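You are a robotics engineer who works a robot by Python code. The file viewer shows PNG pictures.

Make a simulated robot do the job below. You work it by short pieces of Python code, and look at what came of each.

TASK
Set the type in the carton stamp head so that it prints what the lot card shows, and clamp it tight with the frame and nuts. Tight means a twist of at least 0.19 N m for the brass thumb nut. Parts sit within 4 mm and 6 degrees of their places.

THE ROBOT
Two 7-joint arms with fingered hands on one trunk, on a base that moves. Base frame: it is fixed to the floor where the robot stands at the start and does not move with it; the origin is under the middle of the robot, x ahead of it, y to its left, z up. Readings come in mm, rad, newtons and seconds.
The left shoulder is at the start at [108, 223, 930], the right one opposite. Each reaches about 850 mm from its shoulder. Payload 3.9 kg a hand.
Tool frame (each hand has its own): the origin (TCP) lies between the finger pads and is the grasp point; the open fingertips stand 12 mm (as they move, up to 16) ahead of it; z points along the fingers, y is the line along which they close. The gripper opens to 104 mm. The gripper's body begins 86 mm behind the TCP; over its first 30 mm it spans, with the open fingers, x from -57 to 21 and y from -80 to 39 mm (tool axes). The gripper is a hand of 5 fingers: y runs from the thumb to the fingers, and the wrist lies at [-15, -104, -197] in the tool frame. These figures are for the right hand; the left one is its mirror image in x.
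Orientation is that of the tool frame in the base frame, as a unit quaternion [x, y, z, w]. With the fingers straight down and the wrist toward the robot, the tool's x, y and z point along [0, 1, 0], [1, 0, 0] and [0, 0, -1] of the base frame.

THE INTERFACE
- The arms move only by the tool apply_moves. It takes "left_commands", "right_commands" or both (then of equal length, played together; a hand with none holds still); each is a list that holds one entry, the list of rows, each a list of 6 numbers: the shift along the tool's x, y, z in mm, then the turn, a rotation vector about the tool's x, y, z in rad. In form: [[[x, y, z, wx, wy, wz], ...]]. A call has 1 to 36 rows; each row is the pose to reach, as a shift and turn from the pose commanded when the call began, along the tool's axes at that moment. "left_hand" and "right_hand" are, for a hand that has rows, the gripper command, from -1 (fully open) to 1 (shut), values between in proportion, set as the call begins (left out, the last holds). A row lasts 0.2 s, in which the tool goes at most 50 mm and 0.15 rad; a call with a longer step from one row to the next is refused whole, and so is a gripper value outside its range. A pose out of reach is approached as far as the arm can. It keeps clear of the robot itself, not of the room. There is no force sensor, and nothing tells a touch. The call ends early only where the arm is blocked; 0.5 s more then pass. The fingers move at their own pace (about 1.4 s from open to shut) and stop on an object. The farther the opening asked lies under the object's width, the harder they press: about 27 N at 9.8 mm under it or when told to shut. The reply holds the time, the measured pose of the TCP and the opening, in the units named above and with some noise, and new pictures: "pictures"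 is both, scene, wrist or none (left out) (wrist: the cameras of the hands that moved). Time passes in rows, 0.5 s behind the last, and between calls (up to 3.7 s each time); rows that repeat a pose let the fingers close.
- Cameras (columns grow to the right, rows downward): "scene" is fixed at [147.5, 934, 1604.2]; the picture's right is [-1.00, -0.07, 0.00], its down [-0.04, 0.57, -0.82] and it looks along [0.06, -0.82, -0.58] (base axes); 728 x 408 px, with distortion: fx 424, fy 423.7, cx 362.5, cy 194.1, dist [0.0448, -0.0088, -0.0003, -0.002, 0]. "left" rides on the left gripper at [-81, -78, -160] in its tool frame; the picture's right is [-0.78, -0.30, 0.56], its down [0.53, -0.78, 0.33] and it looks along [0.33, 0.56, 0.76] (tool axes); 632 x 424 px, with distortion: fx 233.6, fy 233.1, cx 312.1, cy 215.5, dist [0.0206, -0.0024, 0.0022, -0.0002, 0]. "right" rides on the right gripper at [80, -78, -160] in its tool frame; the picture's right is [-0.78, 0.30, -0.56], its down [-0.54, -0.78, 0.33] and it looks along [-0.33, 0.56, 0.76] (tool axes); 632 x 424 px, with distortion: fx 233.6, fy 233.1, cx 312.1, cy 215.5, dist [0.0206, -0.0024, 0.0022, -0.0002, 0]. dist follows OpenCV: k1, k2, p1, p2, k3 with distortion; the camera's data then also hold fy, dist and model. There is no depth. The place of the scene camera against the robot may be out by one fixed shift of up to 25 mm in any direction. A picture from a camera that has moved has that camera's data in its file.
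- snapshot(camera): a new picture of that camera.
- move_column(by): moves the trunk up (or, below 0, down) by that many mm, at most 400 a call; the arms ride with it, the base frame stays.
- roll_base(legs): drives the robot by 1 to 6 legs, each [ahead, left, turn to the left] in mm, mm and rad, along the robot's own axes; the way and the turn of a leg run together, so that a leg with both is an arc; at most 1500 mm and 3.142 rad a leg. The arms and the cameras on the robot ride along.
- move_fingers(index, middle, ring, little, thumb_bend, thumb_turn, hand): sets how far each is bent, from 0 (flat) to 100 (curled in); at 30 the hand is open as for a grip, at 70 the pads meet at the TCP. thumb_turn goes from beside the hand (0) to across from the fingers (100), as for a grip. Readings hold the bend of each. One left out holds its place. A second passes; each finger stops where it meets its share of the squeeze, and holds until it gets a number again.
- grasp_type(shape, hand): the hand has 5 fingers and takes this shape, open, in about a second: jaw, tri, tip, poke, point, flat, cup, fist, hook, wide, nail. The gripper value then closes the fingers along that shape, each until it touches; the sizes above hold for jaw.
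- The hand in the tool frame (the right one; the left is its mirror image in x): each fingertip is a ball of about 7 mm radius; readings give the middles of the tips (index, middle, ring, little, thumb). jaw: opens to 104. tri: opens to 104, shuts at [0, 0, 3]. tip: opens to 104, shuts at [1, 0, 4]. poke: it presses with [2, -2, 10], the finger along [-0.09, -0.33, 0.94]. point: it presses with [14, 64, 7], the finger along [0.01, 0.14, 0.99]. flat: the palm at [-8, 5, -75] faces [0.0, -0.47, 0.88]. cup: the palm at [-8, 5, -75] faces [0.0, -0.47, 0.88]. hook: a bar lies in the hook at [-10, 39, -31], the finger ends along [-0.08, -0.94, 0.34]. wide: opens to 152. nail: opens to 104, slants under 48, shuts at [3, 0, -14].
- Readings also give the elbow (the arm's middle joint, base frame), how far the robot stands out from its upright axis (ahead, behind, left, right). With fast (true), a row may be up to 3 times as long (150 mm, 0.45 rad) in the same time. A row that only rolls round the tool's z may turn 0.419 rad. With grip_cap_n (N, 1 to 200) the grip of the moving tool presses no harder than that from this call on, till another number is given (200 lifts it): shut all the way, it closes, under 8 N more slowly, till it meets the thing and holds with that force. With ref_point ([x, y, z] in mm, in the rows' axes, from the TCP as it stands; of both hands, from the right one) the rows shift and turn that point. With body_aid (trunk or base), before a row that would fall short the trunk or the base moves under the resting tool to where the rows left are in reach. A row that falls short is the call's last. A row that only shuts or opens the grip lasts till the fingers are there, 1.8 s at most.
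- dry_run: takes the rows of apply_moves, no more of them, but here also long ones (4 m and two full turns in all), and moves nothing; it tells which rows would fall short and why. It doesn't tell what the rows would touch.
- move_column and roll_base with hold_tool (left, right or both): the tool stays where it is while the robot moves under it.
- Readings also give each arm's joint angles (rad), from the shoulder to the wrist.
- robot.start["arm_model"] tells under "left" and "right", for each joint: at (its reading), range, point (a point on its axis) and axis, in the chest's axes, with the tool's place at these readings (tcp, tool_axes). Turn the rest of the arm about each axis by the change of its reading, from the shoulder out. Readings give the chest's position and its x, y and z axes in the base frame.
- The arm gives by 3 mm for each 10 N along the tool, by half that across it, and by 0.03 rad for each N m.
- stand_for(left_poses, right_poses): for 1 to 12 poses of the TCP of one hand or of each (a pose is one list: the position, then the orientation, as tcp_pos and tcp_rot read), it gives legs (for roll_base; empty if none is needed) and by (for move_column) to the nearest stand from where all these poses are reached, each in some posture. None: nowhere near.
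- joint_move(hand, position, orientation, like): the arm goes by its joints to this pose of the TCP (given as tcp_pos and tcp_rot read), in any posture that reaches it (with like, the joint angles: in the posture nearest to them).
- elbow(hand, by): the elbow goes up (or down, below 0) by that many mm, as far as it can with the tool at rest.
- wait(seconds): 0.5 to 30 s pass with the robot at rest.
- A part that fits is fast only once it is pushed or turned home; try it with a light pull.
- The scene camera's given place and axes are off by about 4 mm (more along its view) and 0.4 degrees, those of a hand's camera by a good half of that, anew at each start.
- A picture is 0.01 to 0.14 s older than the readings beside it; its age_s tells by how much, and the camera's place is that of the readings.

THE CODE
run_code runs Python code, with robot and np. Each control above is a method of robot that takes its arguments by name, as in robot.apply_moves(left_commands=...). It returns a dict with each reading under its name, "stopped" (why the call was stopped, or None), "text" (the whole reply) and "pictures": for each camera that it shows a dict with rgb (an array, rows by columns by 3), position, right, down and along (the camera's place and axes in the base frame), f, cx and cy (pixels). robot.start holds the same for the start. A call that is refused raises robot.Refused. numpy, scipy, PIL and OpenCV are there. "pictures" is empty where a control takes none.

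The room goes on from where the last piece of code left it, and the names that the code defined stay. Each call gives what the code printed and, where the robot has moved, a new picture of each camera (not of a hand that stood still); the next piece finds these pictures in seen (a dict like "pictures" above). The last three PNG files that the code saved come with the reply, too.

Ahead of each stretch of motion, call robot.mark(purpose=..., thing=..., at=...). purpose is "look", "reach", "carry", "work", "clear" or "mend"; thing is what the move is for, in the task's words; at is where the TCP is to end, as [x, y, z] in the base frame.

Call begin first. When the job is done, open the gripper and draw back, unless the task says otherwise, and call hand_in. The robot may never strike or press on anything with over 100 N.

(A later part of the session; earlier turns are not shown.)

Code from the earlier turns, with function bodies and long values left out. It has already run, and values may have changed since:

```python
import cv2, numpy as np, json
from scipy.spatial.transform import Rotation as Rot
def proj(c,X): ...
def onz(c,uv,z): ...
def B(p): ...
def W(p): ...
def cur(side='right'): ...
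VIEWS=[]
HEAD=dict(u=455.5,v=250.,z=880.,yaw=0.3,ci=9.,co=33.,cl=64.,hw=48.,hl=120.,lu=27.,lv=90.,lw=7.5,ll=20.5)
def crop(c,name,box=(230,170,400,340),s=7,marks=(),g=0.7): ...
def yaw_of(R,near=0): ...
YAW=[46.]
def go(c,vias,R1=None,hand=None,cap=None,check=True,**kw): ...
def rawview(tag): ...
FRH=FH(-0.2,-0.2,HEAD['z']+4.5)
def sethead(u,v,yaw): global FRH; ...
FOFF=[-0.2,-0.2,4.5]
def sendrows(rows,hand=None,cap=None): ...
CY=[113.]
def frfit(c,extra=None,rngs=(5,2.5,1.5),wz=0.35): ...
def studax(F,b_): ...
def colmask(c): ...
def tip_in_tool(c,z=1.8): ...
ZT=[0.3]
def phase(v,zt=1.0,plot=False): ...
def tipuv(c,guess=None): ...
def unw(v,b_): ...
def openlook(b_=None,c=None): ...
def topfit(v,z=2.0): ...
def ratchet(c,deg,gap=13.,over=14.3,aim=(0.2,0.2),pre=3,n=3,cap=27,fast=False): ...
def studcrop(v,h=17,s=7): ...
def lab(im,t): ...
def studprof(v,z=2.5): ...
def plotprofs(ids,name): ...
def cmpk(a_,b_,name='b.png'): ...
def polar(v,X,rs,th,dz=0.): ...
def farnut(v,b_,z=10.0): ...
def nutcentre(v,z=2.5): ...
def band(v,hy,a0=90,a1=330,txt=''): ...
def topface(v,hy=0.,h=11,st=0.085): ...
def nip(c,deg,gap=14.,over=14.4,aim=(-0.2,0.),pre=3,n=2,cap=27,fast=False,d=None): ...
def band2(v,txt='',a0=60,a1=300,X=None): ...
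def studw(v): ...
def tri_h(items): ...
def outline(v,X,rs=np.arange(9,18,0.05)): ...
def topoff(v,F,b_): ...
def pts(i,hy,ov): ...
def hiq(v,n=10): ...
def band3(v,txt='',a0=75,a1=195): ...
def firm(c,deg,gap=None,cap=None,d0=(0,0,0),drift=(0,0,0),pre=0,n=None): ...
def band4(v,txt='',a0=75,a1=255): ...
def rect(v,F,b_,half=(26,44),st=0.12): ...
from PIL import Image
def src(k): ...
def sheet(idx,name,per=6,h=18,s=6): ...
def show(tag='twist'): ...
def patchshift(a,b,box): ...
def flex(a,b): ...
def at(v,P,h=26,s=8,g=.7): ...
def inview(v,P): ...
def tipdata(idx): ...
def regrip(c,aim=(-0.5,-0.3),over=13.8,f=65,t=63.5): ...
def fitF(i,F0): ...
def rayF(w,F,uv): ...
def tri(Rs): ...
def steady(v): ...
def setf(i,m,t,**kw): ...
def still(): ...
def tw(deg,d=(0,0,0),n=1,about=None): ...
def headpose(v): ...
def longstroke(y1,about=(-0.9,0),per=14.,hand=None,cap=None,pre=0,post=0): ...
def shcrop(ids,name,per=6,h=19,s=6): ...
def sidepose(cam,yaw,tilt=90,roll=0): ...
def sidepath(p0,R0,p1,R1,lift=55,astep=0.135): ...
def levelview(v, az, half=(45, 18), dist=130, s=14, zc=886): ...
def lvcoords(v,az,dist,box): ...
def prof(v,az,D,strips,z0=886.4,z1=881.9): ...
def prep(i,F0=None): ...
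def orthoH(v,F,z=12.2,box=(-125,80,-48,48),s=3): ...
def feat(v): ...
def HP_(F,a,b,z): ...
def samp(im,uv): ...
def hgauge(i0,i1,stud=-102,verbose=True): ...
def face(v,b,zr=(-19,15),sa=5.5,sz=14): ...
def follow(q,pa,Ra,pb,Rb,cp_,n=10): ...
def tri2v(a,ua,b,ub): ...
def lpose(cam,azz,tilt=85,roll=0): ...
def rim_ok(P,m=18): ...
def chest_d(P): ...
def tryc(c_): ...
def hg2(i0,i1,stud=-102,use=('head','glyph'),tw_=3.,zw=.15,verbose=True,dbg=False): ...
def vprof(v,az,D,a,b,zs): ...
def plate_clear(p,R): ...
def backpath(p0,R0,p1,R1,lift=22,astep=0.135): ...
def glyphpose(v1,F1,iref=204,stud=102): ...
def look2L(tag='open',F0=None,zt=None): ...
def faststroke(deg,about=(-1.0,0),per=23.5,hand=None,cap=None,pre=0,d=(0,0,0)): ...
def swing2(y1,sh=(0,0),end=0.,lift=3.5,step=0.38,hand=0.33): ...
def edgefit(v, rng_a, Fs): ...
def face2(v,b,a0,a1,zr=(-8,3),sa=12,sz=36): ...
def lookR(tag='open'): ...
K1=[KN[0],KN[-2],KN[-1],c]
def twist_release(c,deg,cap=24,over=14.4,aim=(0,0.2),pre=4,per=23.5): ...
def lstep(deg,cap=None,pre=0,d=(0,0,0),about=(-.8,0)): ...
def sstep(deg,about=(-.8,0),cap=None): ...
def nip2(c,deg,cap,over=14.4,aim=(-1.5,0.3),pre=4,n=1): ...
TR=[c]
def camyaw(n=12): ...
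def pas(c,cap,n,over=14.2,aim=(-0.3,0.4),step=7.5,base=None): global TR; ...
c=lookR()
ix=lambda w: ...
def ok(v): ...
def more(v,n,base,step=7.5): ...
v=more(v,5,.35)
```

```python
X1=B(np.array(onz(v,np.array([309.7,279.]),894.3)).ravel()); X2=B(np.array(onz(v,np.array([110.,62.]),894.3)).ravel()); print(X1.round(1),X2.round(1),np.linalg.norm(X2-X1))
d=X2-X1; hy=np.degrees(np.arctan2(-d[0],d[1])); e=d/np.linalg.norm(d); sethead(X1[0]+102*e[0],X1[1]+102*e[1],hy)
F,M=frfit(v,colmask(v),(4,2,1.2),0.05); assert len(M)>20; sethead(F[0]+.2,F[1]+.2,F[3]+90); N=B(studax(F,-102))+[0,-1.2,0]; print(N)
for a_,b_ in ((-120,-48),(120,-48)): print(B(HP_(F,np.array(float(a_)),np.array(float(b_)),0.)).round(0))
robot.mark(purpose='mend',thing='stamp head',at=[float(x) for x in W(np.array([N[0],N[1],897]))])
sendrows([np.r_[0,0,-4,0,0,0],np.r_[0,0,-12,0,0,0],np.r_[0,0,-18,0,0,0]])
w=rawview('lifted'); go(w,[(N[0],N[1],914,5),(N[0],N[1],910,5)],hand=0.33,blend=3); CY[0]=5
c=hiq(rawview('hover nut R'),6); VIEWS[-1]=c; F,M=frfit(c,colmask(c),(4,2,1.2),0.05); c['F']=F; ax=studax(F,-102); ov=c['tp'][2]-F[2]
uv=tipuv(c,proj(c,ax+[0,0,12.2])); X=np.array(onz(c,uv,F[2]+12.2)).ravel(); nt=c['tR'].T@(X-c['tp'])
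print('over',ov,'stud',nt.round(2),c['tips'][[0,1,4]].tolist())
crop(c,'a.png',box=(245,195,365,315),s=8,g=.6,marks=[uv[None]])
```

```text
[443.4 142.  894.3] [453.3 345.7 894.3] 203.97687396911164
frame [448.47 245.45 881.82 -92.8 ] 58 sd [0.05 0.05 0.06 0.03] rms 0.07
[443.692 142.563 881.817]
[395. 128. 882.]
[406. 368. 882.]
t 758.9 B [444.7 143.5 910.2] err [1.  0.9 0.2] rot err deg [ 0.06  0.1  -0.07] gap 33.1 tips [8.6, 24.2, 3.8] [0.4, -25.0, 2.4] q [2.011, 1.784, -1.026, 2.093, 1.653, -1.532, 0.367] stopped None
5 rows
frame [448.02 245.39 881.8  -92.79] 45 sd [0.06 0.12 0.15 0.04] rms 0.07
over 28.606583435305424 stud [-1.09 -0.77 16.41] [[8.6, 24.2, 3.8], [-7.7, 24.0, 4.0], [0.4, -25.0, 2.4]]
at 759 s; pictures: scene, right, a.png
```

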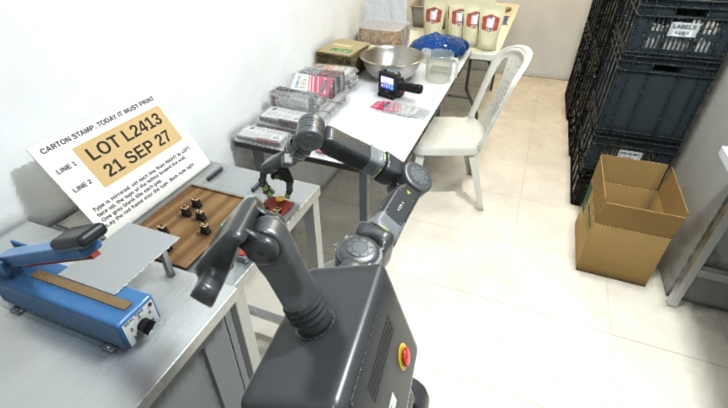

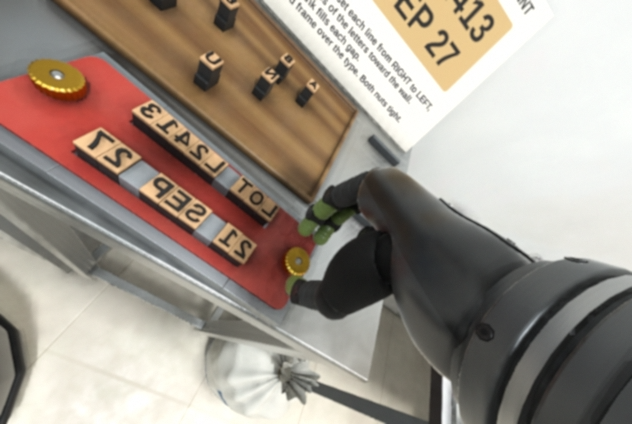

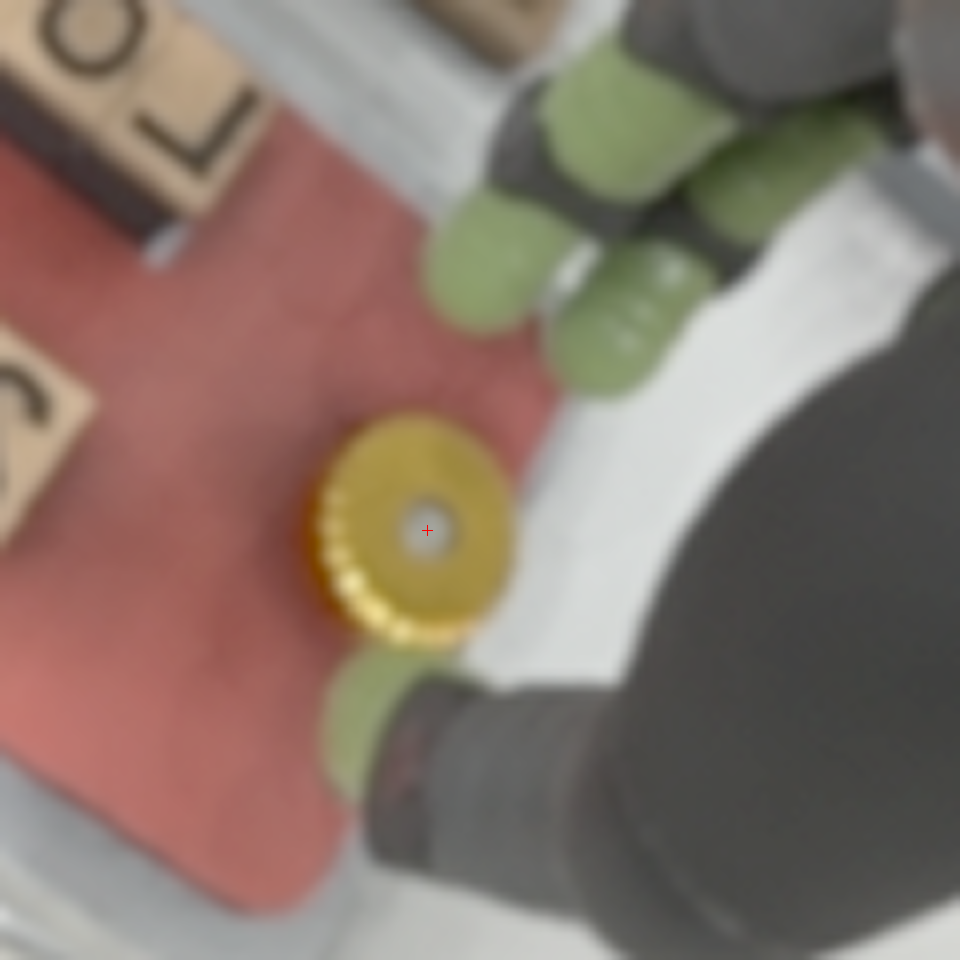

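```python
import inspect
p,R=cur(); print(B(p),yaw_of(R),CY,HEAD,FRH,FOFF)
s=robot.snapshot(camera='scene'); Image.fromarray(s['pictures']['scene']['rgb']).save('s.png')
c=hiq(rawview('hover'),8); Image.fromarray(c['rgb'].astype(np.uint8)).resize((1264,848),Image.LANCZOS).save('a.png')
```

```text
[444.738 143.453 910.2  ] 4.925949943549943 [5] {'u': 448.6735467104232, 'v': 245.6505789391724, 'z': 877.5825939560393, 'yaw': -2.8046490059111164, 'ci': 8.394479151906568, 'co': 33.71482662330944, 'cl': 64.22476332333508, 'hw': 47.958607387240576, 'hl': 120.0, 'lu': 27.142578072618914, 'lv': 90.45352826847548, 'lw': 7.252464092973113, 'll': 20.326923496347387} [448.464 245.461 882.383 -92.805   0.      0.   ] [-0.2, -0.2, 4.8]
at 759 s; pictures: s.png, a.png
```

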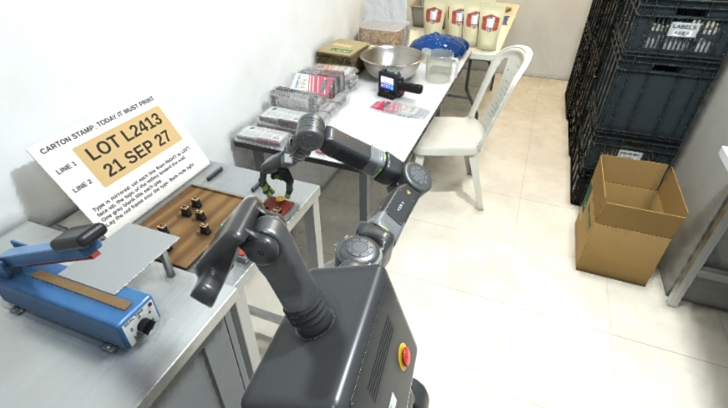

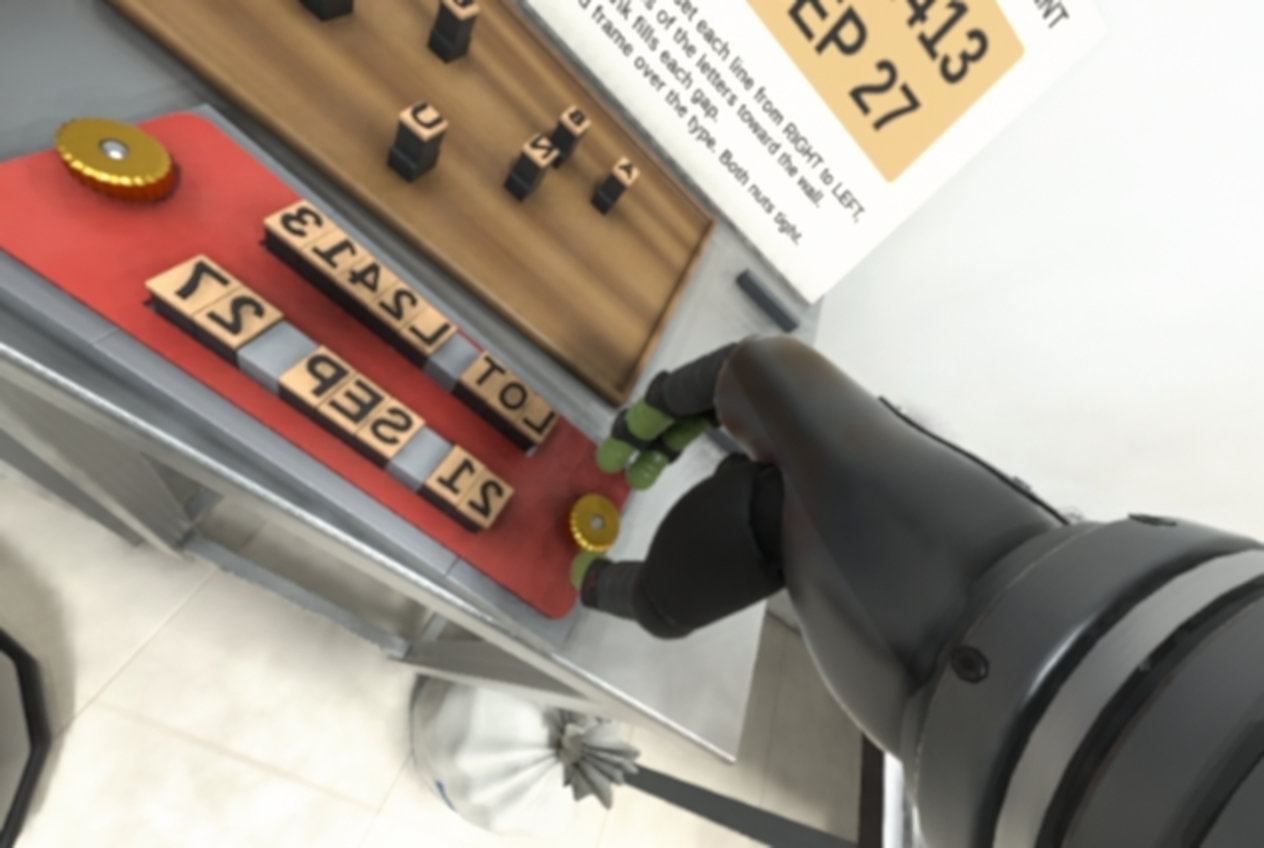

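```python
def ok(v):
    T=v['tips'][[0,1,4]]; span=(T[0,1]+T[1,1])/2-T[2,1]; return span>25.5 and -4.8<T[2,0]-v['n_'][0]<6 and abs(v['n_'][0])<4.5 and abs(v['n_'][1])<4.5
robot.mark(purpose='mend',thing='stamp head',at=[float(x) for x in W(np.array([443.7,142.6,896.5]))])
r=sendrows([[-.3,-.5,7,0,0,0],[-.6,-1.0,12.5,0,0,0],[-.6,-1.0,14,0,0,0]])
print(r['stopped'])
c=lookR()
```

```text
None
frame [449.41 245.11 881.8  -92.86] 26 sd [0.14 0.29 0.32 0.04] rms 0.07
over frame 14.92 stud axis in tool [1.35 1.05] stud tip [0.03 0.61] knurl 1.1 11.1 1.6 tool z [-0.001  0.    -1.   ] [[8.6, 24.2, 3.8], [-7.7, 24.0, 4.0], [0.4, -25.0, 2.4]]
   stud (np.float64(4.02), 68) phase on head 3.9
at 760 s; pictures: scene, right, a.png
```

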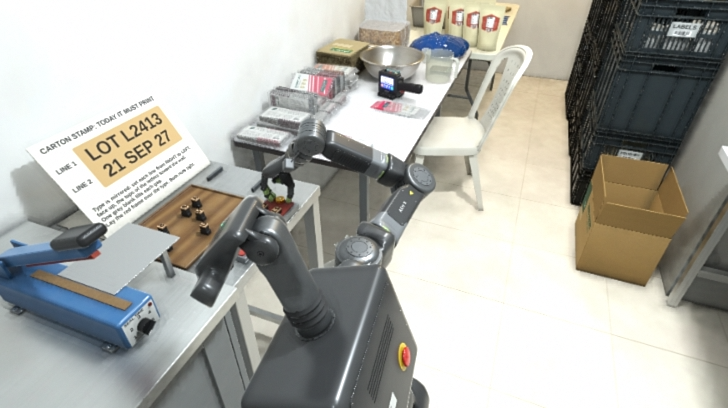

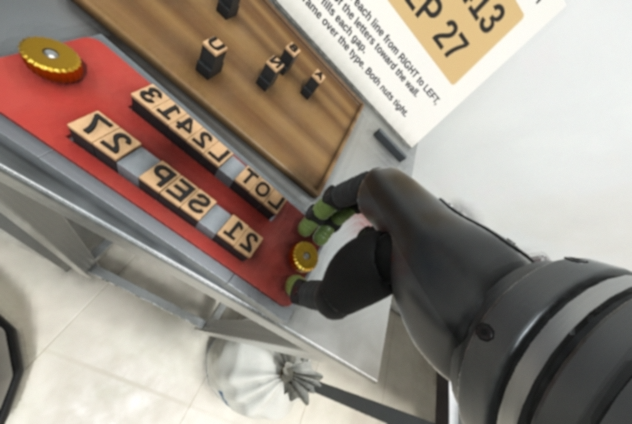

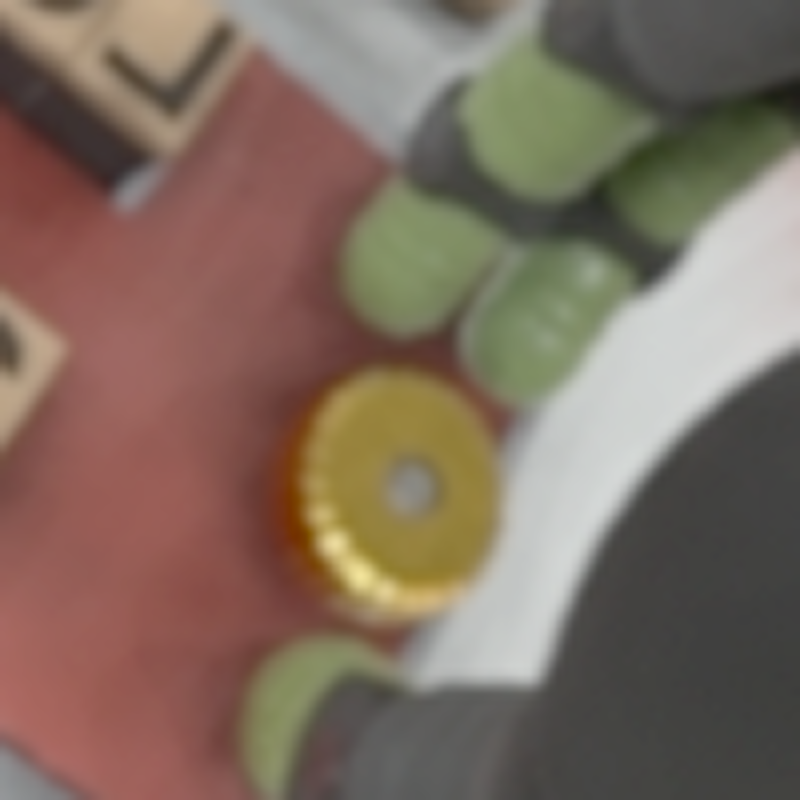

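```python
ids=[]
for i,v in enumerate(VIEWS):
    if i<150: continue
    try:
        y=yaw_of(v['R'],20); b=B(v['tcp']); T=v['tips'][[0,1,4]]; span=(T[0,1]+T[1,1])/2-T[2,1]
        if b[2]<903 and b[1]<200 and span>40:
            print(i,v['tag'],'y%.0f'%y,b.round(1),studw(v), ('ph %.1f'%((phase(v,2.)[0]-v['F'][3]-90)%15)) if 'F' in v else ''); ids.append(i)
    except Exception as e: pass
print(len(VIEWS))
shcrop(ids[-18:],'b.png')
```

```text
151 back R y113 [461.9 145.7 895.5] (np.float64(0.48), 105) 
152 moved y113 [461.9 145.7 895.5] (np.float64(-0.43), 134) 
161 at nut R y113 [452.4 147.3 895.6] (np.float64(1.01), 169) ph 2.2
163 at nut R y113 [451.3 148.6 897.3] (np.float64(1.77), 149) ph 6.1
165 at nut y120 [453.4 148.4 897.2] (np.float64(1.66), 143) ph 12.0
168 at nut y113 [447.9 147.6 895.3] (np.float64(4.37), 114) ph 3.7
170 released y-85 [446.3 147.2 896. ] (np.float64(1.36), 155) ph 7.5
171 hover N2 y110 [432.1  30.8 890. ] (np.float64(1.51), 34) 
172 at N2 y76 [432.8  30.8 873.3] (np.float64(5.94), -62) 
235 at nut R y110 [440.2 141.7 898.4] (np.float64(5.29), 79) ph 1.9
240 released y50 [441.2 142.7 896. ] (np.float64(4.73), 76) ph 12.4
242 recentred y80 [444.  135.8 896.1] (np.float64(5.44), 82) 
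246 released y44 [444.3 137.3 895.1] (np.float64(4.58), 91) 
249 open y100 [443.1 138.  897. ] (np.float64(6.06), 50) ph 2.8
253 open y70 [444.1 139.7 896.5] (np.float64(6.08), 60) ph 9.3
256 open y105 [440.9 139.9 897.9] (np.float64(4.76), 65) ph 1.9
258 open y105 [439.2 146.2 896.7] (np.float64(4.54), 73) ph 3.7
259 open y83 [435.3 145.9 895.7] (np.float64(5.53), 71) ph 7.6
260 open y83 [435.3 145.9 895.7] (np.float64(5.53), 76) ph 7.4
264 released y0 [434.3 148.3 899.1] (np.float64(3.22), 114) ph 14.9
268 released y-26 [451.7 148.8 895.6] (np.float64(3.48), 79) 
269 open y30 [452.9 149.1 898.2] (np.float64(4.03), 80) ph 14.7
275 released y-80 [453.6 150.8 897.6] (np.float64(2.26), 177) 
276 open y30 [455.7 148.5 897.9] (np.float64(4.66), 73) ph 0.4
284 released y0 [454.5 153.  896.3] (np.float64(3.36), 85) 
285 open y36 [455.5 151.4 895.5] (np.float64(4.67), 77) ph 3.3
289 open y36 [447.5 163.8 896.9] (np.float64(4.67), 75) ph 13.2
298 open y96 [447.5 164.5 897.2] (np.float64(6.35), 55) ph 3.0
307 open y60 [448.3 164.7 895.7] (np.float64(4.72), 79) ph 3.5
321 open y40 [447.6 165.6 897.5] (np.float64(4.75), 66) ph 14.2
336 push y8 [447.8 165.7 898.1] (np.float64(4.15), 74) 
337 push y8 [449.5 165.2 898. ] (np.float64(3.77), 80) 
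339 push y8 [454.8 166.1 898.5] (np.float64(3.29), 92) 
340 open y96 [455.8 163.7 896.4] (np.float64(5.8), 47) ph 3.2
342 open y96 [457.7 165.3 896.2] (np.float64(6.46), 68) ph 13.6
344 open y96 [456.8 166.7 896.1] (np.float64(5.02), 80) ph 8.9
357 open y90 [454.7 159.7 899.1] (np.float64(5.28), 80) ph 8.7
359 released y52 [453.6 155.6 897.9] (np.float64(1.12), 120) ph 10.9
361 open y-5 [431.3 153.9 897. ] (np.float64(3.79), 72) ph 5.1
363 open y96 [452.9 148.6 897.9] (np.float64(5.57), 65) ph 10.7
374 open y86 [450.1 148.3 897.1] (np.float64(6.0), 48) ph 7.1
376 released y68 [450.1 149.5 897.8] (np.float64(5.83), 69) ph 7.5
386 open y84 [453.  149.1 897.2] (np.float64(6.43), 58) ph 9.2
389 open y40 [454.2 148.9 895.9] (np.float64(5.42), 65) ph 10.5
399 open y45 [452.6 151.6 897. ] (np.float64(5.26), 40) ph 4.9
407 open y5 [443.7 141.4 896.7] (np.float64(4.02), 68) ph 3.6
408
at 760 s; pictures: b.png
```

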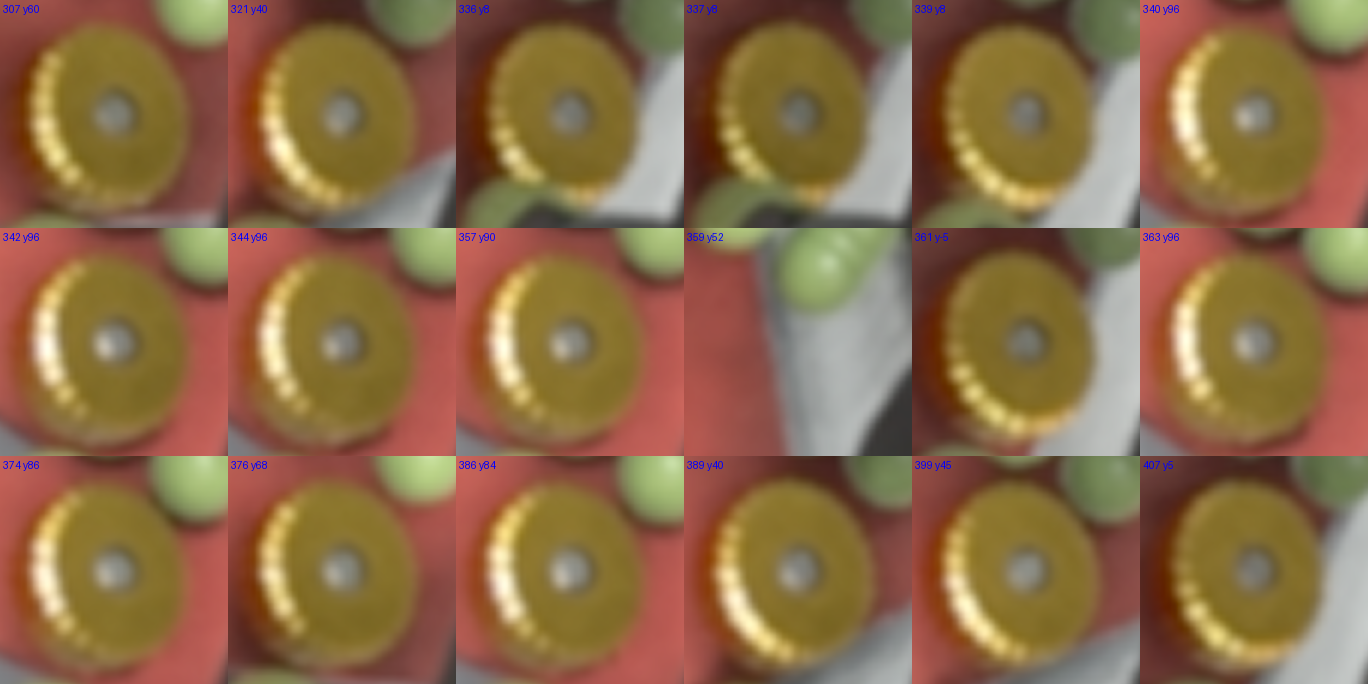

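```python
d=np.r_[c['n_'][:2]-(-.4,.5),c['over']-14.4]; d[abs(d)<.3]=0; print(d); ZT[0]-=d[2]
robot.mark(purpose='mend',thing='stamp head',at=[float(x) for x in W(np.array([459.,143.5,896.3]))])
a=np.radians(CY[0]); dirt=np.array([-np.sin(a),np.cos(a),0])   # +u in tool axes
print(B(c['tR']@dirt).round(3))
rows=[np.r_[d,0,0,0]]*2
r=sendrows(rows,1,12); print(r['stopped'],r['right_fingertips'])
v=hiq(rawview('grip'),6); VIEWS[-1]=v; v['n_']=tip_in_tool(v,ZT[0])[1]; print(v['n_'],phase(v,ZT[0]+.7),studw(v),ok(v)); crop(v,'a.png',box=(255,195,355,295),s=8,g=.6); None
```

```text
[0.43  0.    0.522]
[ 1.    -0.    -0.001]
None [[8.7, 14.0, 3.7], [-9.8, 15.1, 4.0], [-25.1, -7.3, -59.4], [-35.7, -8.4, -64.4], [0.6, -18.1, 3.2]]
[-0.83  0.08  2.2 ] (np.float64(2.8911196290846686), np.float64(12.865909186947558), np.float64(5.703216903708849)) (np.float64(5.09), 48) True
at 761 s; pictures: scene, right, a.png
```

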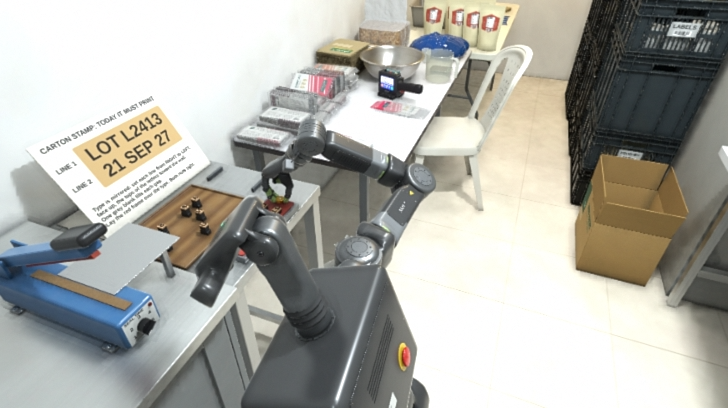

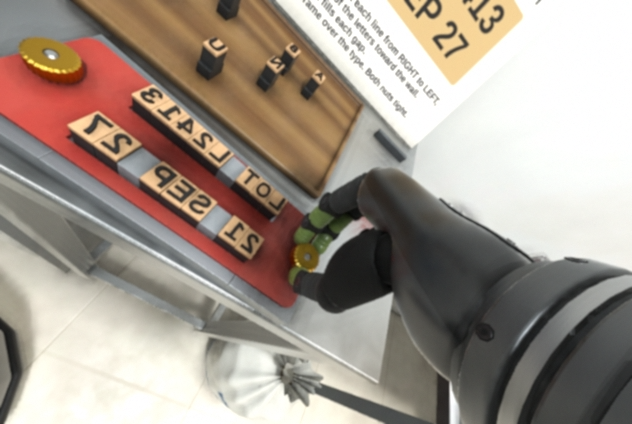

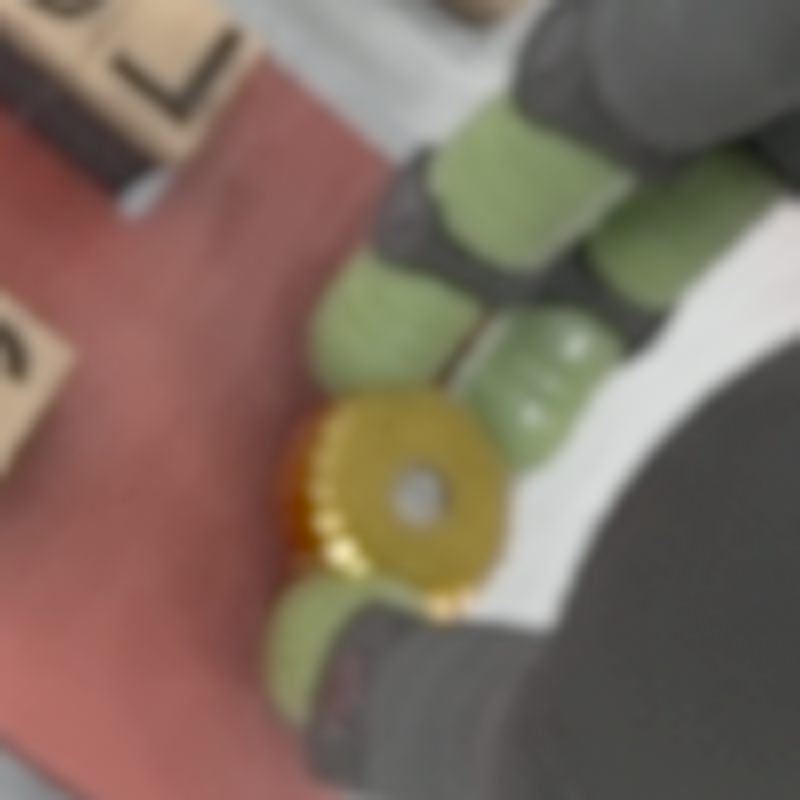

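```python
r=sendrows([np.r_[dirt*k,0,0,0] for k in (2,5,8.5,12,14.5,15.5)]); print(r['stopped'],r['right_fingertips'],B(cur()[0]))
v2=hiq(rawview('slid'),6); VIEWS[-1]=v2; v2['n_']=tip_in_tool(v2,ZT[0])[1]; print(v2['n_'],phase(v2,ZT[0]+.7),studw(v2),ok(v2),yaw_of(v2['tR']),yaw_of(v['tR']),yaw_of(c['tR'])); crop(v2,'a.png',box=(255,195,355,295),s=8,g=.6); print(B(v2['tp']+v2['tR']@v2['n_']),B(v['tp']+v['tR']@v['n_']))
```

```text
None [[9.0, 11.4, 4.3], [-8.5, 13.9, 2.8], [-25.0, -4.7, -65.0], [-36.9, -6.0, -70.8], [-0.2, -18.9, 3.1]] [458.418 141.799 896.8  ]
[-1.7  -1.18  2.2 ] (np.float64(7.129320354859494), np.float64(2.0755753341575875), np.float64(8.397729082071967)) (np.float64(4.88), 51) True 5.053745020701906 5.0252104421371095 4.984166631184549
[456.864 141.433 893.638] [442.911 141.794 893.113]
at 763 s; pictures: scene, right, a.png
```

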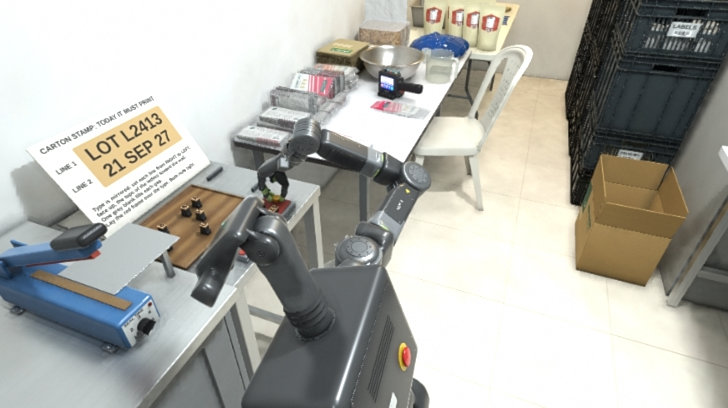

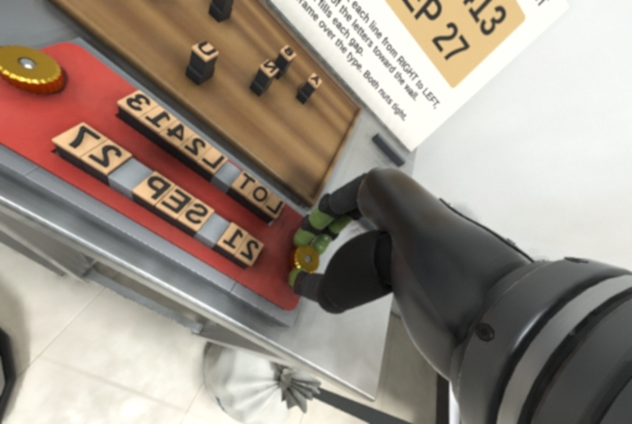

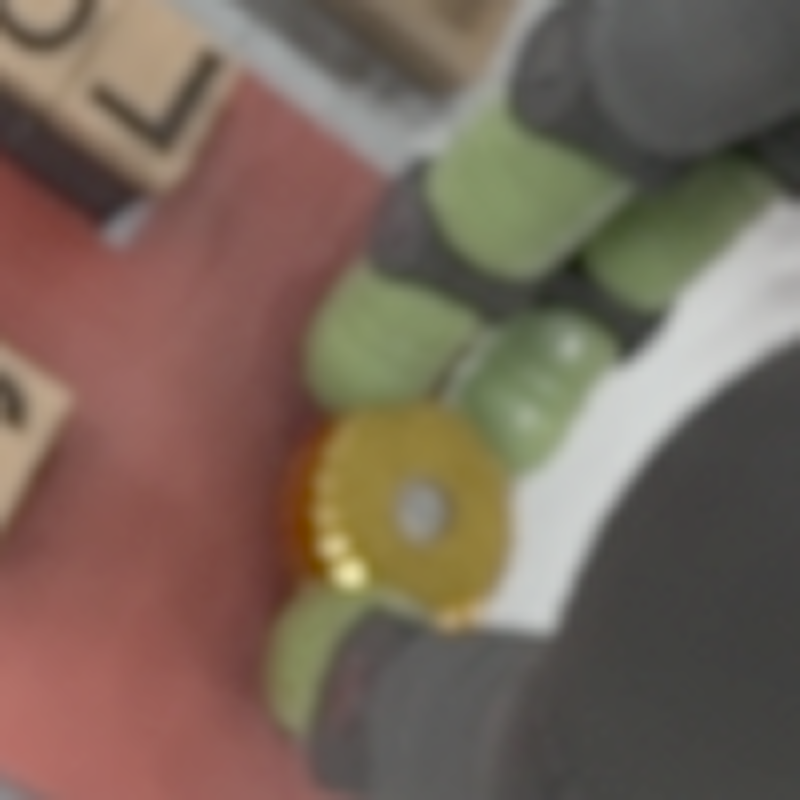

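```python
sethead(455.0,244.5,1.2)
robot.mark(purpose='work',thing='brass thumb nut',at=[float(x) for x in W(np.array([457.3,141.7,896.5]))])
def step2(v,deg,base,cap=None,cen=0.,aim=(-.5,.3)):
    a=np.radians(deg); p=np.r_[v['n_'][:2],0]; sh=np.r_[(v['n_'][:2]-aim)*cen,0]; p0=v['ph'][0]
    r=sendrows([np.r_[sh+p-Rot.from_rotvec([0,0,a]).apply(p),0,0,a]],1 if cap else None,cap); CY[0]-=deg; YAW[0]=CY[0]
    w=hiq(rawview('twist'),6); VIEWS[-1]=w; w['n_']=tip_in_tool(w,ZT[0])[1]; T=w['tips'][[0,1,4]]; w['ph']=phase(w,ZT[0]+.7); lag=yaw_of(w['tR'],CY[0])-CY[0]-base
    print('t',r['time_s'],'y%.1f'%CY[0],T.tolist(),'nut',w['n_'][:2],'span %.1f'%((T[0,1]+T[1,1])/2-T[2,1]),'phase %.1f (%.1f)'%(w['ph'][0],w['ph'][2]),studw(w),'\n    turned %.1f  twist %.2f N m'%((p0-w['ph'][0]+3.75)%15-3.75,np.radians(lag)/.03),'ok' if ok(w) else 'NOT OK',B(w['tp']+w['tR']@w['n_']).round(1)); TR.append(w)
    Image.fromarray(np.vstack([band4(q,'y%.0f'%yaw_of(q['R'],20),90,270) for q in TR[-10:]])).save('b.png')
    Image.fromarray(np.hstack([crop(q,None,box=(265,205,345,305),s=7,g=.6) for q in TR[-2:]])).save('a.png'); return w
v2['ph']=phase(v2,ZT[0]+.7); TR=[v2]; base=0.02
v=step2(v2,7.5,base,cen=.8)
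if ok(v): v=step2(v,7.5,base)
```

```text
t 763.6 y-2.5 [[9.0, 11.4, 4.3], [-9.1, 13.6, 4.2], [-1.6, -19.3, 2.3]] nut [-1.83 -0.76] span 31.8 phase 5.5 (7.0) (np.float64(4.77), 32) 
    turned 1.7  twist -0.16 N m ok [458.1 139.4 893. ]
t 764.3 y-10.0 [[9.0, 11.4, 4.3], [-8.9, 15.5, 4.7], [-2.9, -17.9, 2.9]] nut [-1.47 -0.34] span 31.3 phase 6.0 (6.1) (np.float64(5.2), 31) 
    turned -0.6  twist 0.03 N m ok [456.6 140.5 894.3]
at 764 s; pictures: scene, right, b.png, a.png
```

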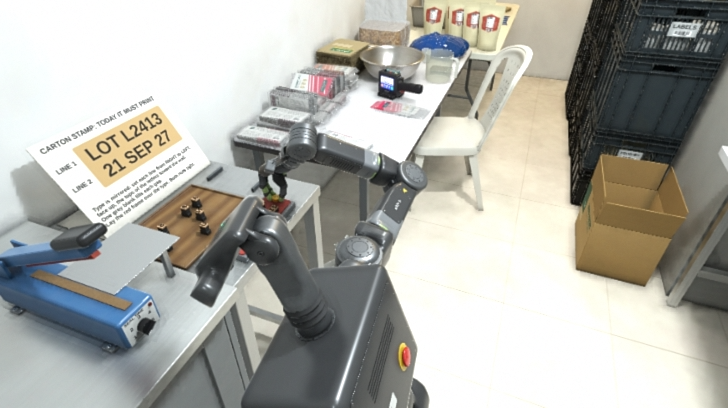

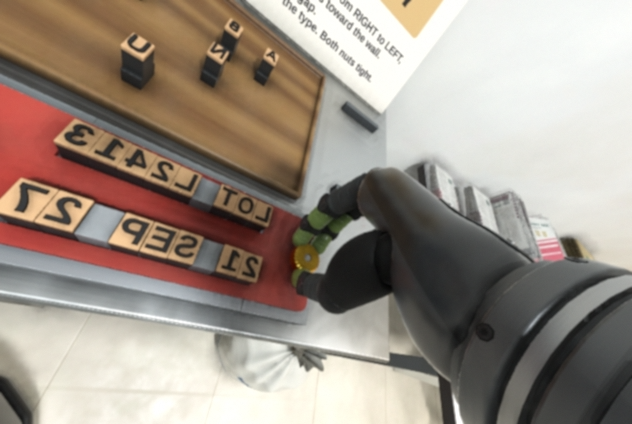

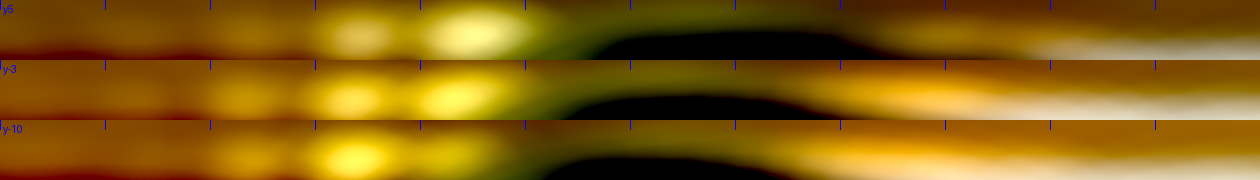

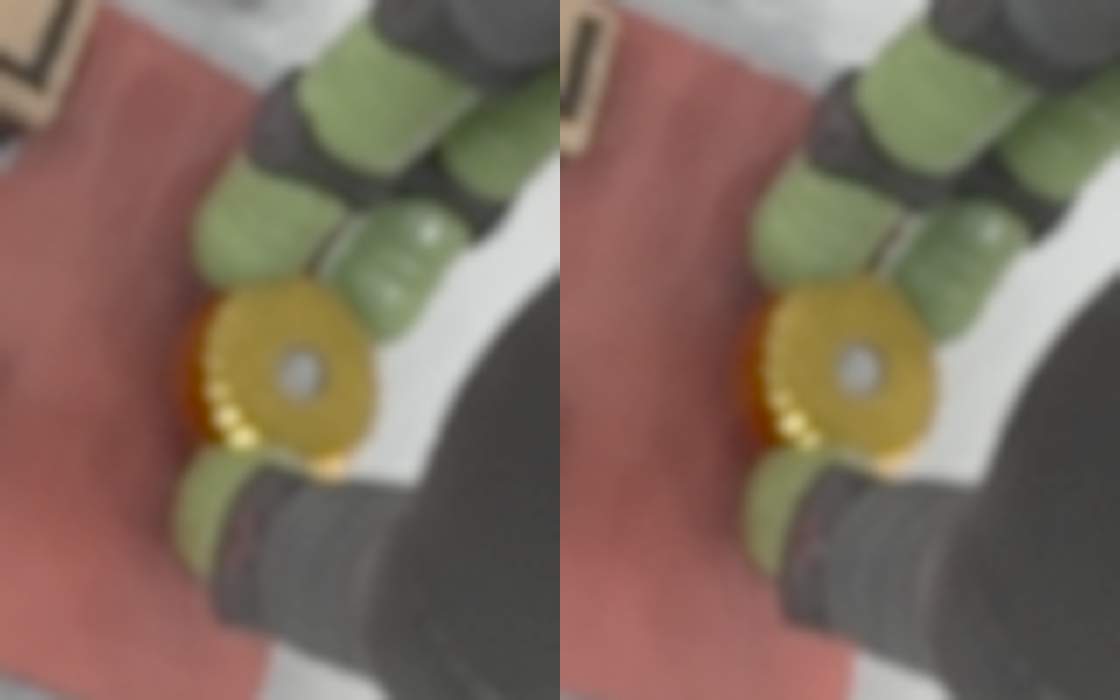

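```python
v=step2(v,7.5,base,cap=21,cen=.8)
```

```text
t 764.9 y-17.5 [[10.8, 11.0, 3.6], [-7.2, 15.5, 3.5], [-4.4, -17.8, 2.7]] nut [-1.65  0.02] span 31.1 phase 7.0 (5.3) (np.float64(5.3), 33) 
    turned -1.0  twist 0.01 N m ok [457.8 139.  893.8]
at 765 s; pictures: scene, right, b.png, a.png
```

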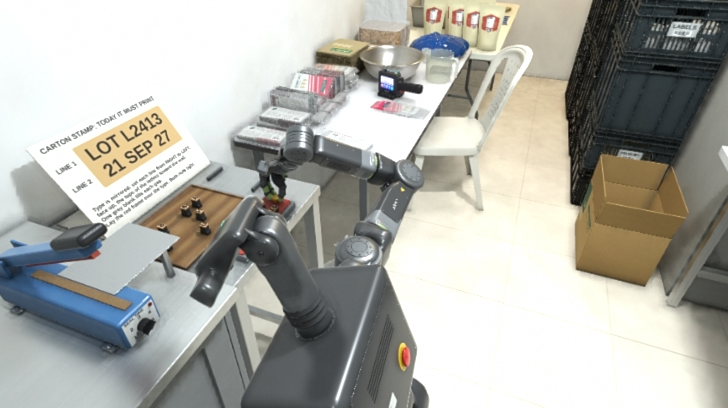

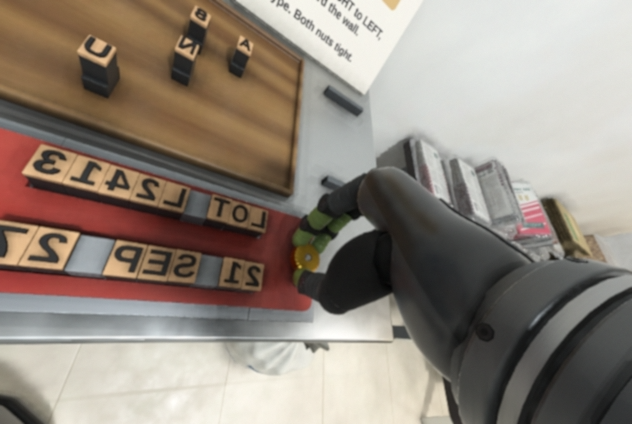

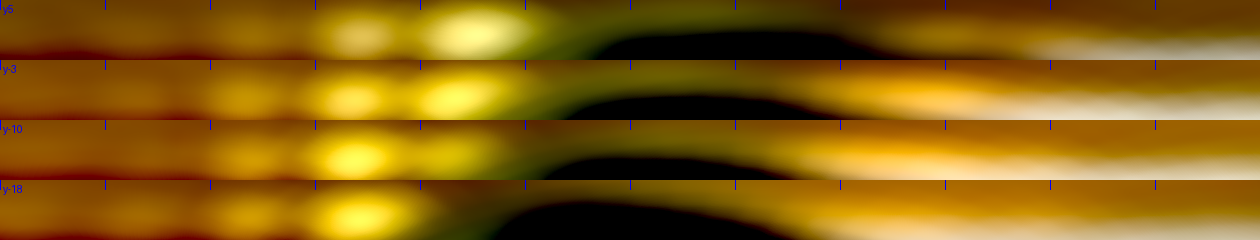

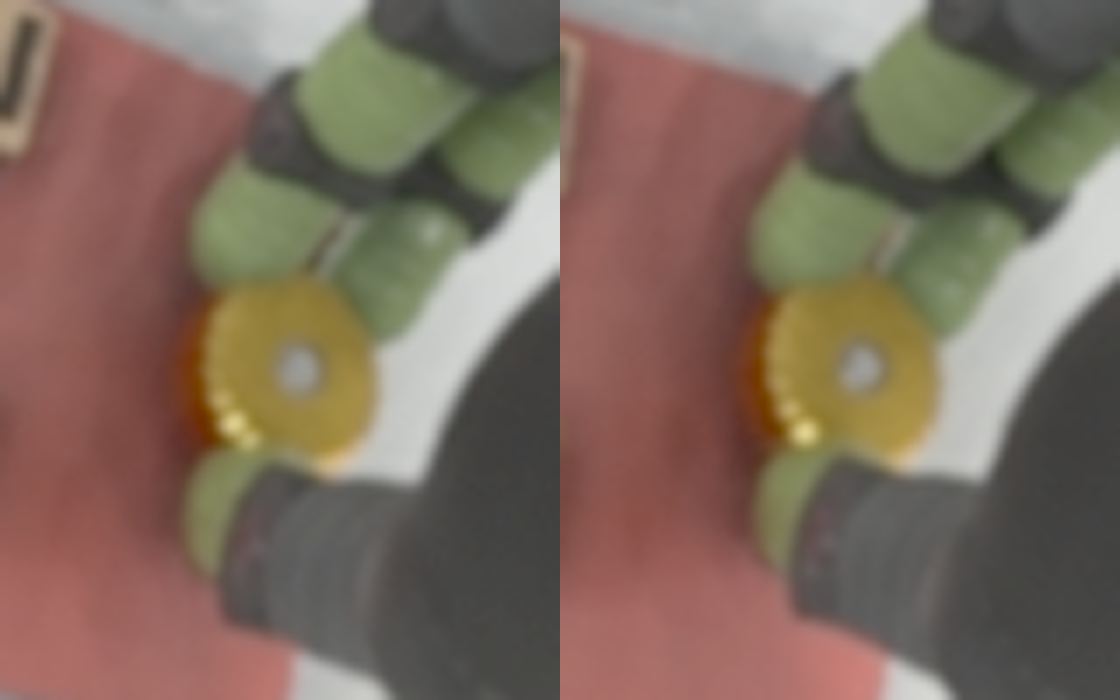

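```python
for i in range(360,len(VIEWS)):
    w=VIEWS[i]
    try:
        T=w['tips'][[0,1,4]]; y=yaw_of(w['tR'],20)
        print(i,w['tag'],'y%.2f'%y,T.tolist(),w.get('n_',np.zeros(3))[:2], ('ph %.1f'%np.atleast_1d(w['ph'])[0]) if 'ph' in w else '')
    except Exception as e: print(i,e)
```

```text
360 hover nut R y-4.62 [[8.5, 24.9, 4.1], [-9.2, 24.0, 3.8], [0.5, -24.6, 2.9]] [0. 0.] 
361 open y-4.64 [[8.5, 24.9, 4.1], [-9.2, 24.0, 3.8], [-0.1, -25.6, 2.6]] [-0.25 -0.63] ph 14.5
362 slid R y-4.39 [[8.9, 8.8, 4.7], [-8.7, 10.4, 3.8], [0.1, -16.9, 3.4]] [ 1.02 -2.25] 
363 open y96.43 [[8.9, 23.2, 3.9], [-7.9, 25.1, 4.6], [-0.1, -24.8, 3.2]] [2.69 1.05] ph 10.8
364 twist y73.87 [[9.4, 11.9, 2.8], [-8.5, 14.0, 3.9], [0.5, -18.7, 3.6]] [-0.97  0.42] ph 10.0
365 twist y51.26 [[8.2, 12.1, 3.4], [-8.2, 14.6, 3.7], [0.8, -16.7, 3.2]] [-0.84  0.38] ph 6.7
366 twist y45.17 [[8.7, 10.8, 3.2], [-9.1, 14.5, 3.4], [0.8, -16.7, 3.2]] [-0.97  0.51] ph 0.4
367 twist y39.26 [[9.0, 11.2, 3.7], [-9.1, 14.5, 3.4], [0.8, -16.7, 3.2]] [-1.43  0.74] ph 11.6
368 twist y29.33 [[9.1, 12.1, 3.3], [-9.1, 14.5, 3.4], [0.8, -16.7, 3.2]] [-1.34  1.08] ph 1.7
369 twist y19.39 [[9.1, 12.1, 3.3], [-9.1, 14.5, 3.4], [0.8, -16.7, 3.2]] [-1.17  1.18] ph 7.2
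370 twist y9.21 [[9.1, 12.1, 3.3], [-9.1, 14.5, 3.4], [0.8, -16.7, 3.2]] [-1.13  1.12] ph 12.3
371 twist y-0.77 [[9.1, 12.1, 3.3], [-9.1, 14.5, 3.4], [0.8, -16.7, 3.2]] [-1.22  0.94] ph 2.6
372 twist y-10.81 [[9.1, 12.1, 3.3], [-9.1, 14.5, 3.4], [0.8, -16.7, 3.2]] [-1.34  1.06] ph 11.0
373 twist y-24.83 [[8.0, 11.9, 4.2], [-9.1, 14.5, 3.4], [-3.0, -17.0, 1.8]] [-1.01  0.53] ph 12.0
374 open y86.35 [[9.0, 24.3, 3.8], [-8.4, 22.9, 3.9], [0.1, -24.9, 2.6]] [-0.46  1.21] ph 7.0
375 nip y68.35 [[9.2, 12.4, 2.4], [-8.7, 15.1, 4.0], [-1.0, -17.1, 1.5]] [-2.76  0.37] 
376 released y68.44 [[8.5, 23.6, 3.1], [-8.8, 23.7, 4.1], [-0.1, -24.4, 2.8]] [-1.55 -0.56] ph 7.4
377 twist y60.95 [[8.9, 13.7, 4.2], [-8.0, 16.7, 4.0], [-1.0, -18.4, 3.3]] [-1.62  0.65] ph 8.3
378 twist y53.52 [[8.8, 12.7, 2.5], [-8.9, 17.1, 3.3], [-1.1, -17.2, 2.1]] [-2.46  1.22] ph 9.8
379 twist y46.34 [[8.8, 12.7, 2.5], [-9.4, 15.9, 3.7], [-1.5, -15.2, 1.4]] [-2.7   1.39] ph 8.0
380 twist y38.57 [[8.8, 12.7, 2.5], [-9.4, 15.9, 3.7], [-3.8, -16.0, 2.2]] [-2.8   1.53] ph 9.1
381 twist y30.96 [[8.8, 12.7, 2.5], [-9.4, 15.9, 3.7], [-3.8, -16.0, 2.2]] [-1.99  1.51] ph 5.7
382 twist y23.63 [[8.8, 12.7, 2.5], [-9.4, 15.9, 3.7], [-4.5, -16.1, 1.9]] [-2.12  1.3 ] ph 5.3
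383 twist y15.97 [[9.2, 15.5, 3.4], [-10.0, 12.6, 3.4], [-1.5, -16.2, 2.4]] [1.75 1.31] ph 4.2
384 twist y8.54 [[7.6, 16.2, 4.4], [-10.1, 12.7, 3.0], [-1.5, -16.2, 2.4]] [2.21 1.03] ph 12.8
385 twist y1.08 [[7.5, 15.2, 3.3], [-9.7, 14.2, 2.5], [2.8, -15.6, 2.5]] [0.79 1.13] ph 14.0
386 open y84.35 [[8.0, 24.0, 4.4], [-9.1, 22.3, 3.1], [-0.1, -24.8, 2.7]] [1.6  0.15] ph 9.0
387 twist y76.82 [[8.6, 10.1, 3.5], [-9.7, 13.9, 4.2], [-0.5, -18.0, 3.0]] [-3.54 -0.72] ph 7.7
388 twist y69.66 [[8.3, 9.0, 3.2], [-9.4, 15.0, 3.2], [-2.3, -17.5, 2.5]] [-5.68 -0.34] ph 10.3
389 open y40.25 [[8.2, 24.9, 4.1], [-8.9, 24.9, 4.0], [-0.6, -26.5, 3.5]] [ 1.55 -0.43] ph 10.6
390 twist y32.71 [[9.3, 13.9, 3.6], [-9.1, 15.1, 3.1], [-1.0, -15.7, 2.1]] [-1.5   1.44] ph 11.9
391 twist y25.34 [[9.4, 13.0, 3.4], [-6.9, 14.7, 3.9], [-3.4, -16.9, 1.1]] [-1.53  0.77] ph 12.3
392 twist y18.22 [[9.4, 13.0, 3.4], [-7.8, 15.1, 3.7], [-4.3, -15.9, 2.6]] [-1.83  1.  ] ph 10.7
393 twist y10.55 [[9.4, 14.1, 4.0], [-12.6, 12.9, 3.1], [-2.4, -14.8, 2.3]] [-0.49  1.77] ph 4.5
394 twist y3.04 [[11.4, 12.7, 3.9], [-12.6, 12.9, 3.1], [-3.3, -14.5, 2.7]] [-0.19  2.15] ph 5.0
395 twist y-4.04 [[9.6, 12.5, 3.8], [-12.6, 12.9, 3.1], [-3.3, -14.5, 2.7]] [-0.84  1.98] ph 10.4
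396 twist y-11.90 [[7.3, 15.9, 5.0], [-11.2, 10.3, 2.9], [0.4, -15.8, 1.5]] [2.23 1.48] ph 0.3
397 twist y-19.69 [[7.3, 15.9, 5.0], [-9.3, 11.4, 3.6], [1.7, -15.0, 2.4]] [3.61 1.09] ph 8.8
398 twist y-27.08 [[7.3, 15.9, 5.0], [-9.3, 11.4, 3.6], [-1.6, -14.6, 1.9]] [4.28 0.97] ph 8.6
399 open y45.52 [[7.9, 24.9, 3.4], [-9.2, 24.8, 3.3], [-0.8, -25.6, 3.1]] [0.29 2.56] ph 5.3
400 twist y38.08 [[7.4, 11.6, 4.0], [-7.9, 16.0, 4.0], [-0.8, -16.3, 3.3]] [-2.67  0.43] ph 6.7
401 twist y30.64 [[9.5, 10.7, 3.2], [-7.0, 17.2, 3.9], [-3.3, -16.0, 3.4]] [-4.18  0.82] ph 6.6
402 twist y23.44 [[8.6, 10.0, 3.4], [-8.9, 17.0, 3.7], [-3.3, -16.0, 3.4]] [-4.56  1.04] ph 6.0
403 twist y15.31 [[6.6, 8.5, 2.5], [-8.9, 1.5, -3.1], [7.5, 4.0, -5.7]] [-6.96 -2.38] ph 6.0
404 lifted y15.39 [[8.8, 7.8, 5.0], [-9.2, 2.5, 3.6], [1.8, -3.0, 1.8]] [0. 0.] 
405 hover nut R y5.03 [[8.6, 24.2, 3.8], [-7.7, 24.0, 4.0], [0.4, -25.0, 2.4]] [0. 0.] 
406 hover y5.03 [[8.6, 24.2, 3.8], [-7.7, 24.0, 4.0], [0.4, -25.0, 2.4]] [0. 0.] 
407 open y4.98 [[8.6, 24.2, 3.8], [-7.7, 24.0, 4.0], [0.4, -25.0, 2.4]] [0.03 0.61] ph 1.1
408 grip y5.03 [[8.7, 14.0, 3.7], [-9.8, 15.1, 4.0], [0.6, -18.1, 3.2]] [-0.83  0.08] 
409 slid y5.05 [[9.0, 11.4, 4.3], [-8.5, 13.9, 2.8], [-0.2, -18.9, 3.1]] [-1.7  -1.18] ph 7.1
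410 twist y-2.75 [[9.0, 11.4, 4.3], [-9.1, 13.6, 4.2], [-1.6, -19.3, 2.3]] [-1.83 -0.76] ph 5.5
411 twist y-9.92 [[9.0, 11.4, 4.3], [-8.9, 15.5, 4.7], [-2.9, -17.9, 2.9]] [-1.47 -0.34] ph 6.0
412 twist y-17.46 [[10.8, 11.0, 3.6], [-7.2, 15.5, 3.5], [-4.4, -17.8, 2.7]] [-1.65  0.02] ph 7.0
at 765 s; pictures: none, as the robot has not moved
```

```python
v=step2(v,7.5,base,cap=24,cen=0.)
```

```text
t 765.6 y-25.0 [[10.7, 9.5, 3.4], [-9.6, 14.1, 3.7], [-4.8, -16.4, 1.5]] nut [-1.99 -0.23] span 28.2 phase 6.5 (4.1) (np.float64(5.26), 42) 
    turned 0.5  twist 0.37 N m ok [457.2 140.  894.5]
at 766 s; pictures: scene, right, b.png, a.png
```

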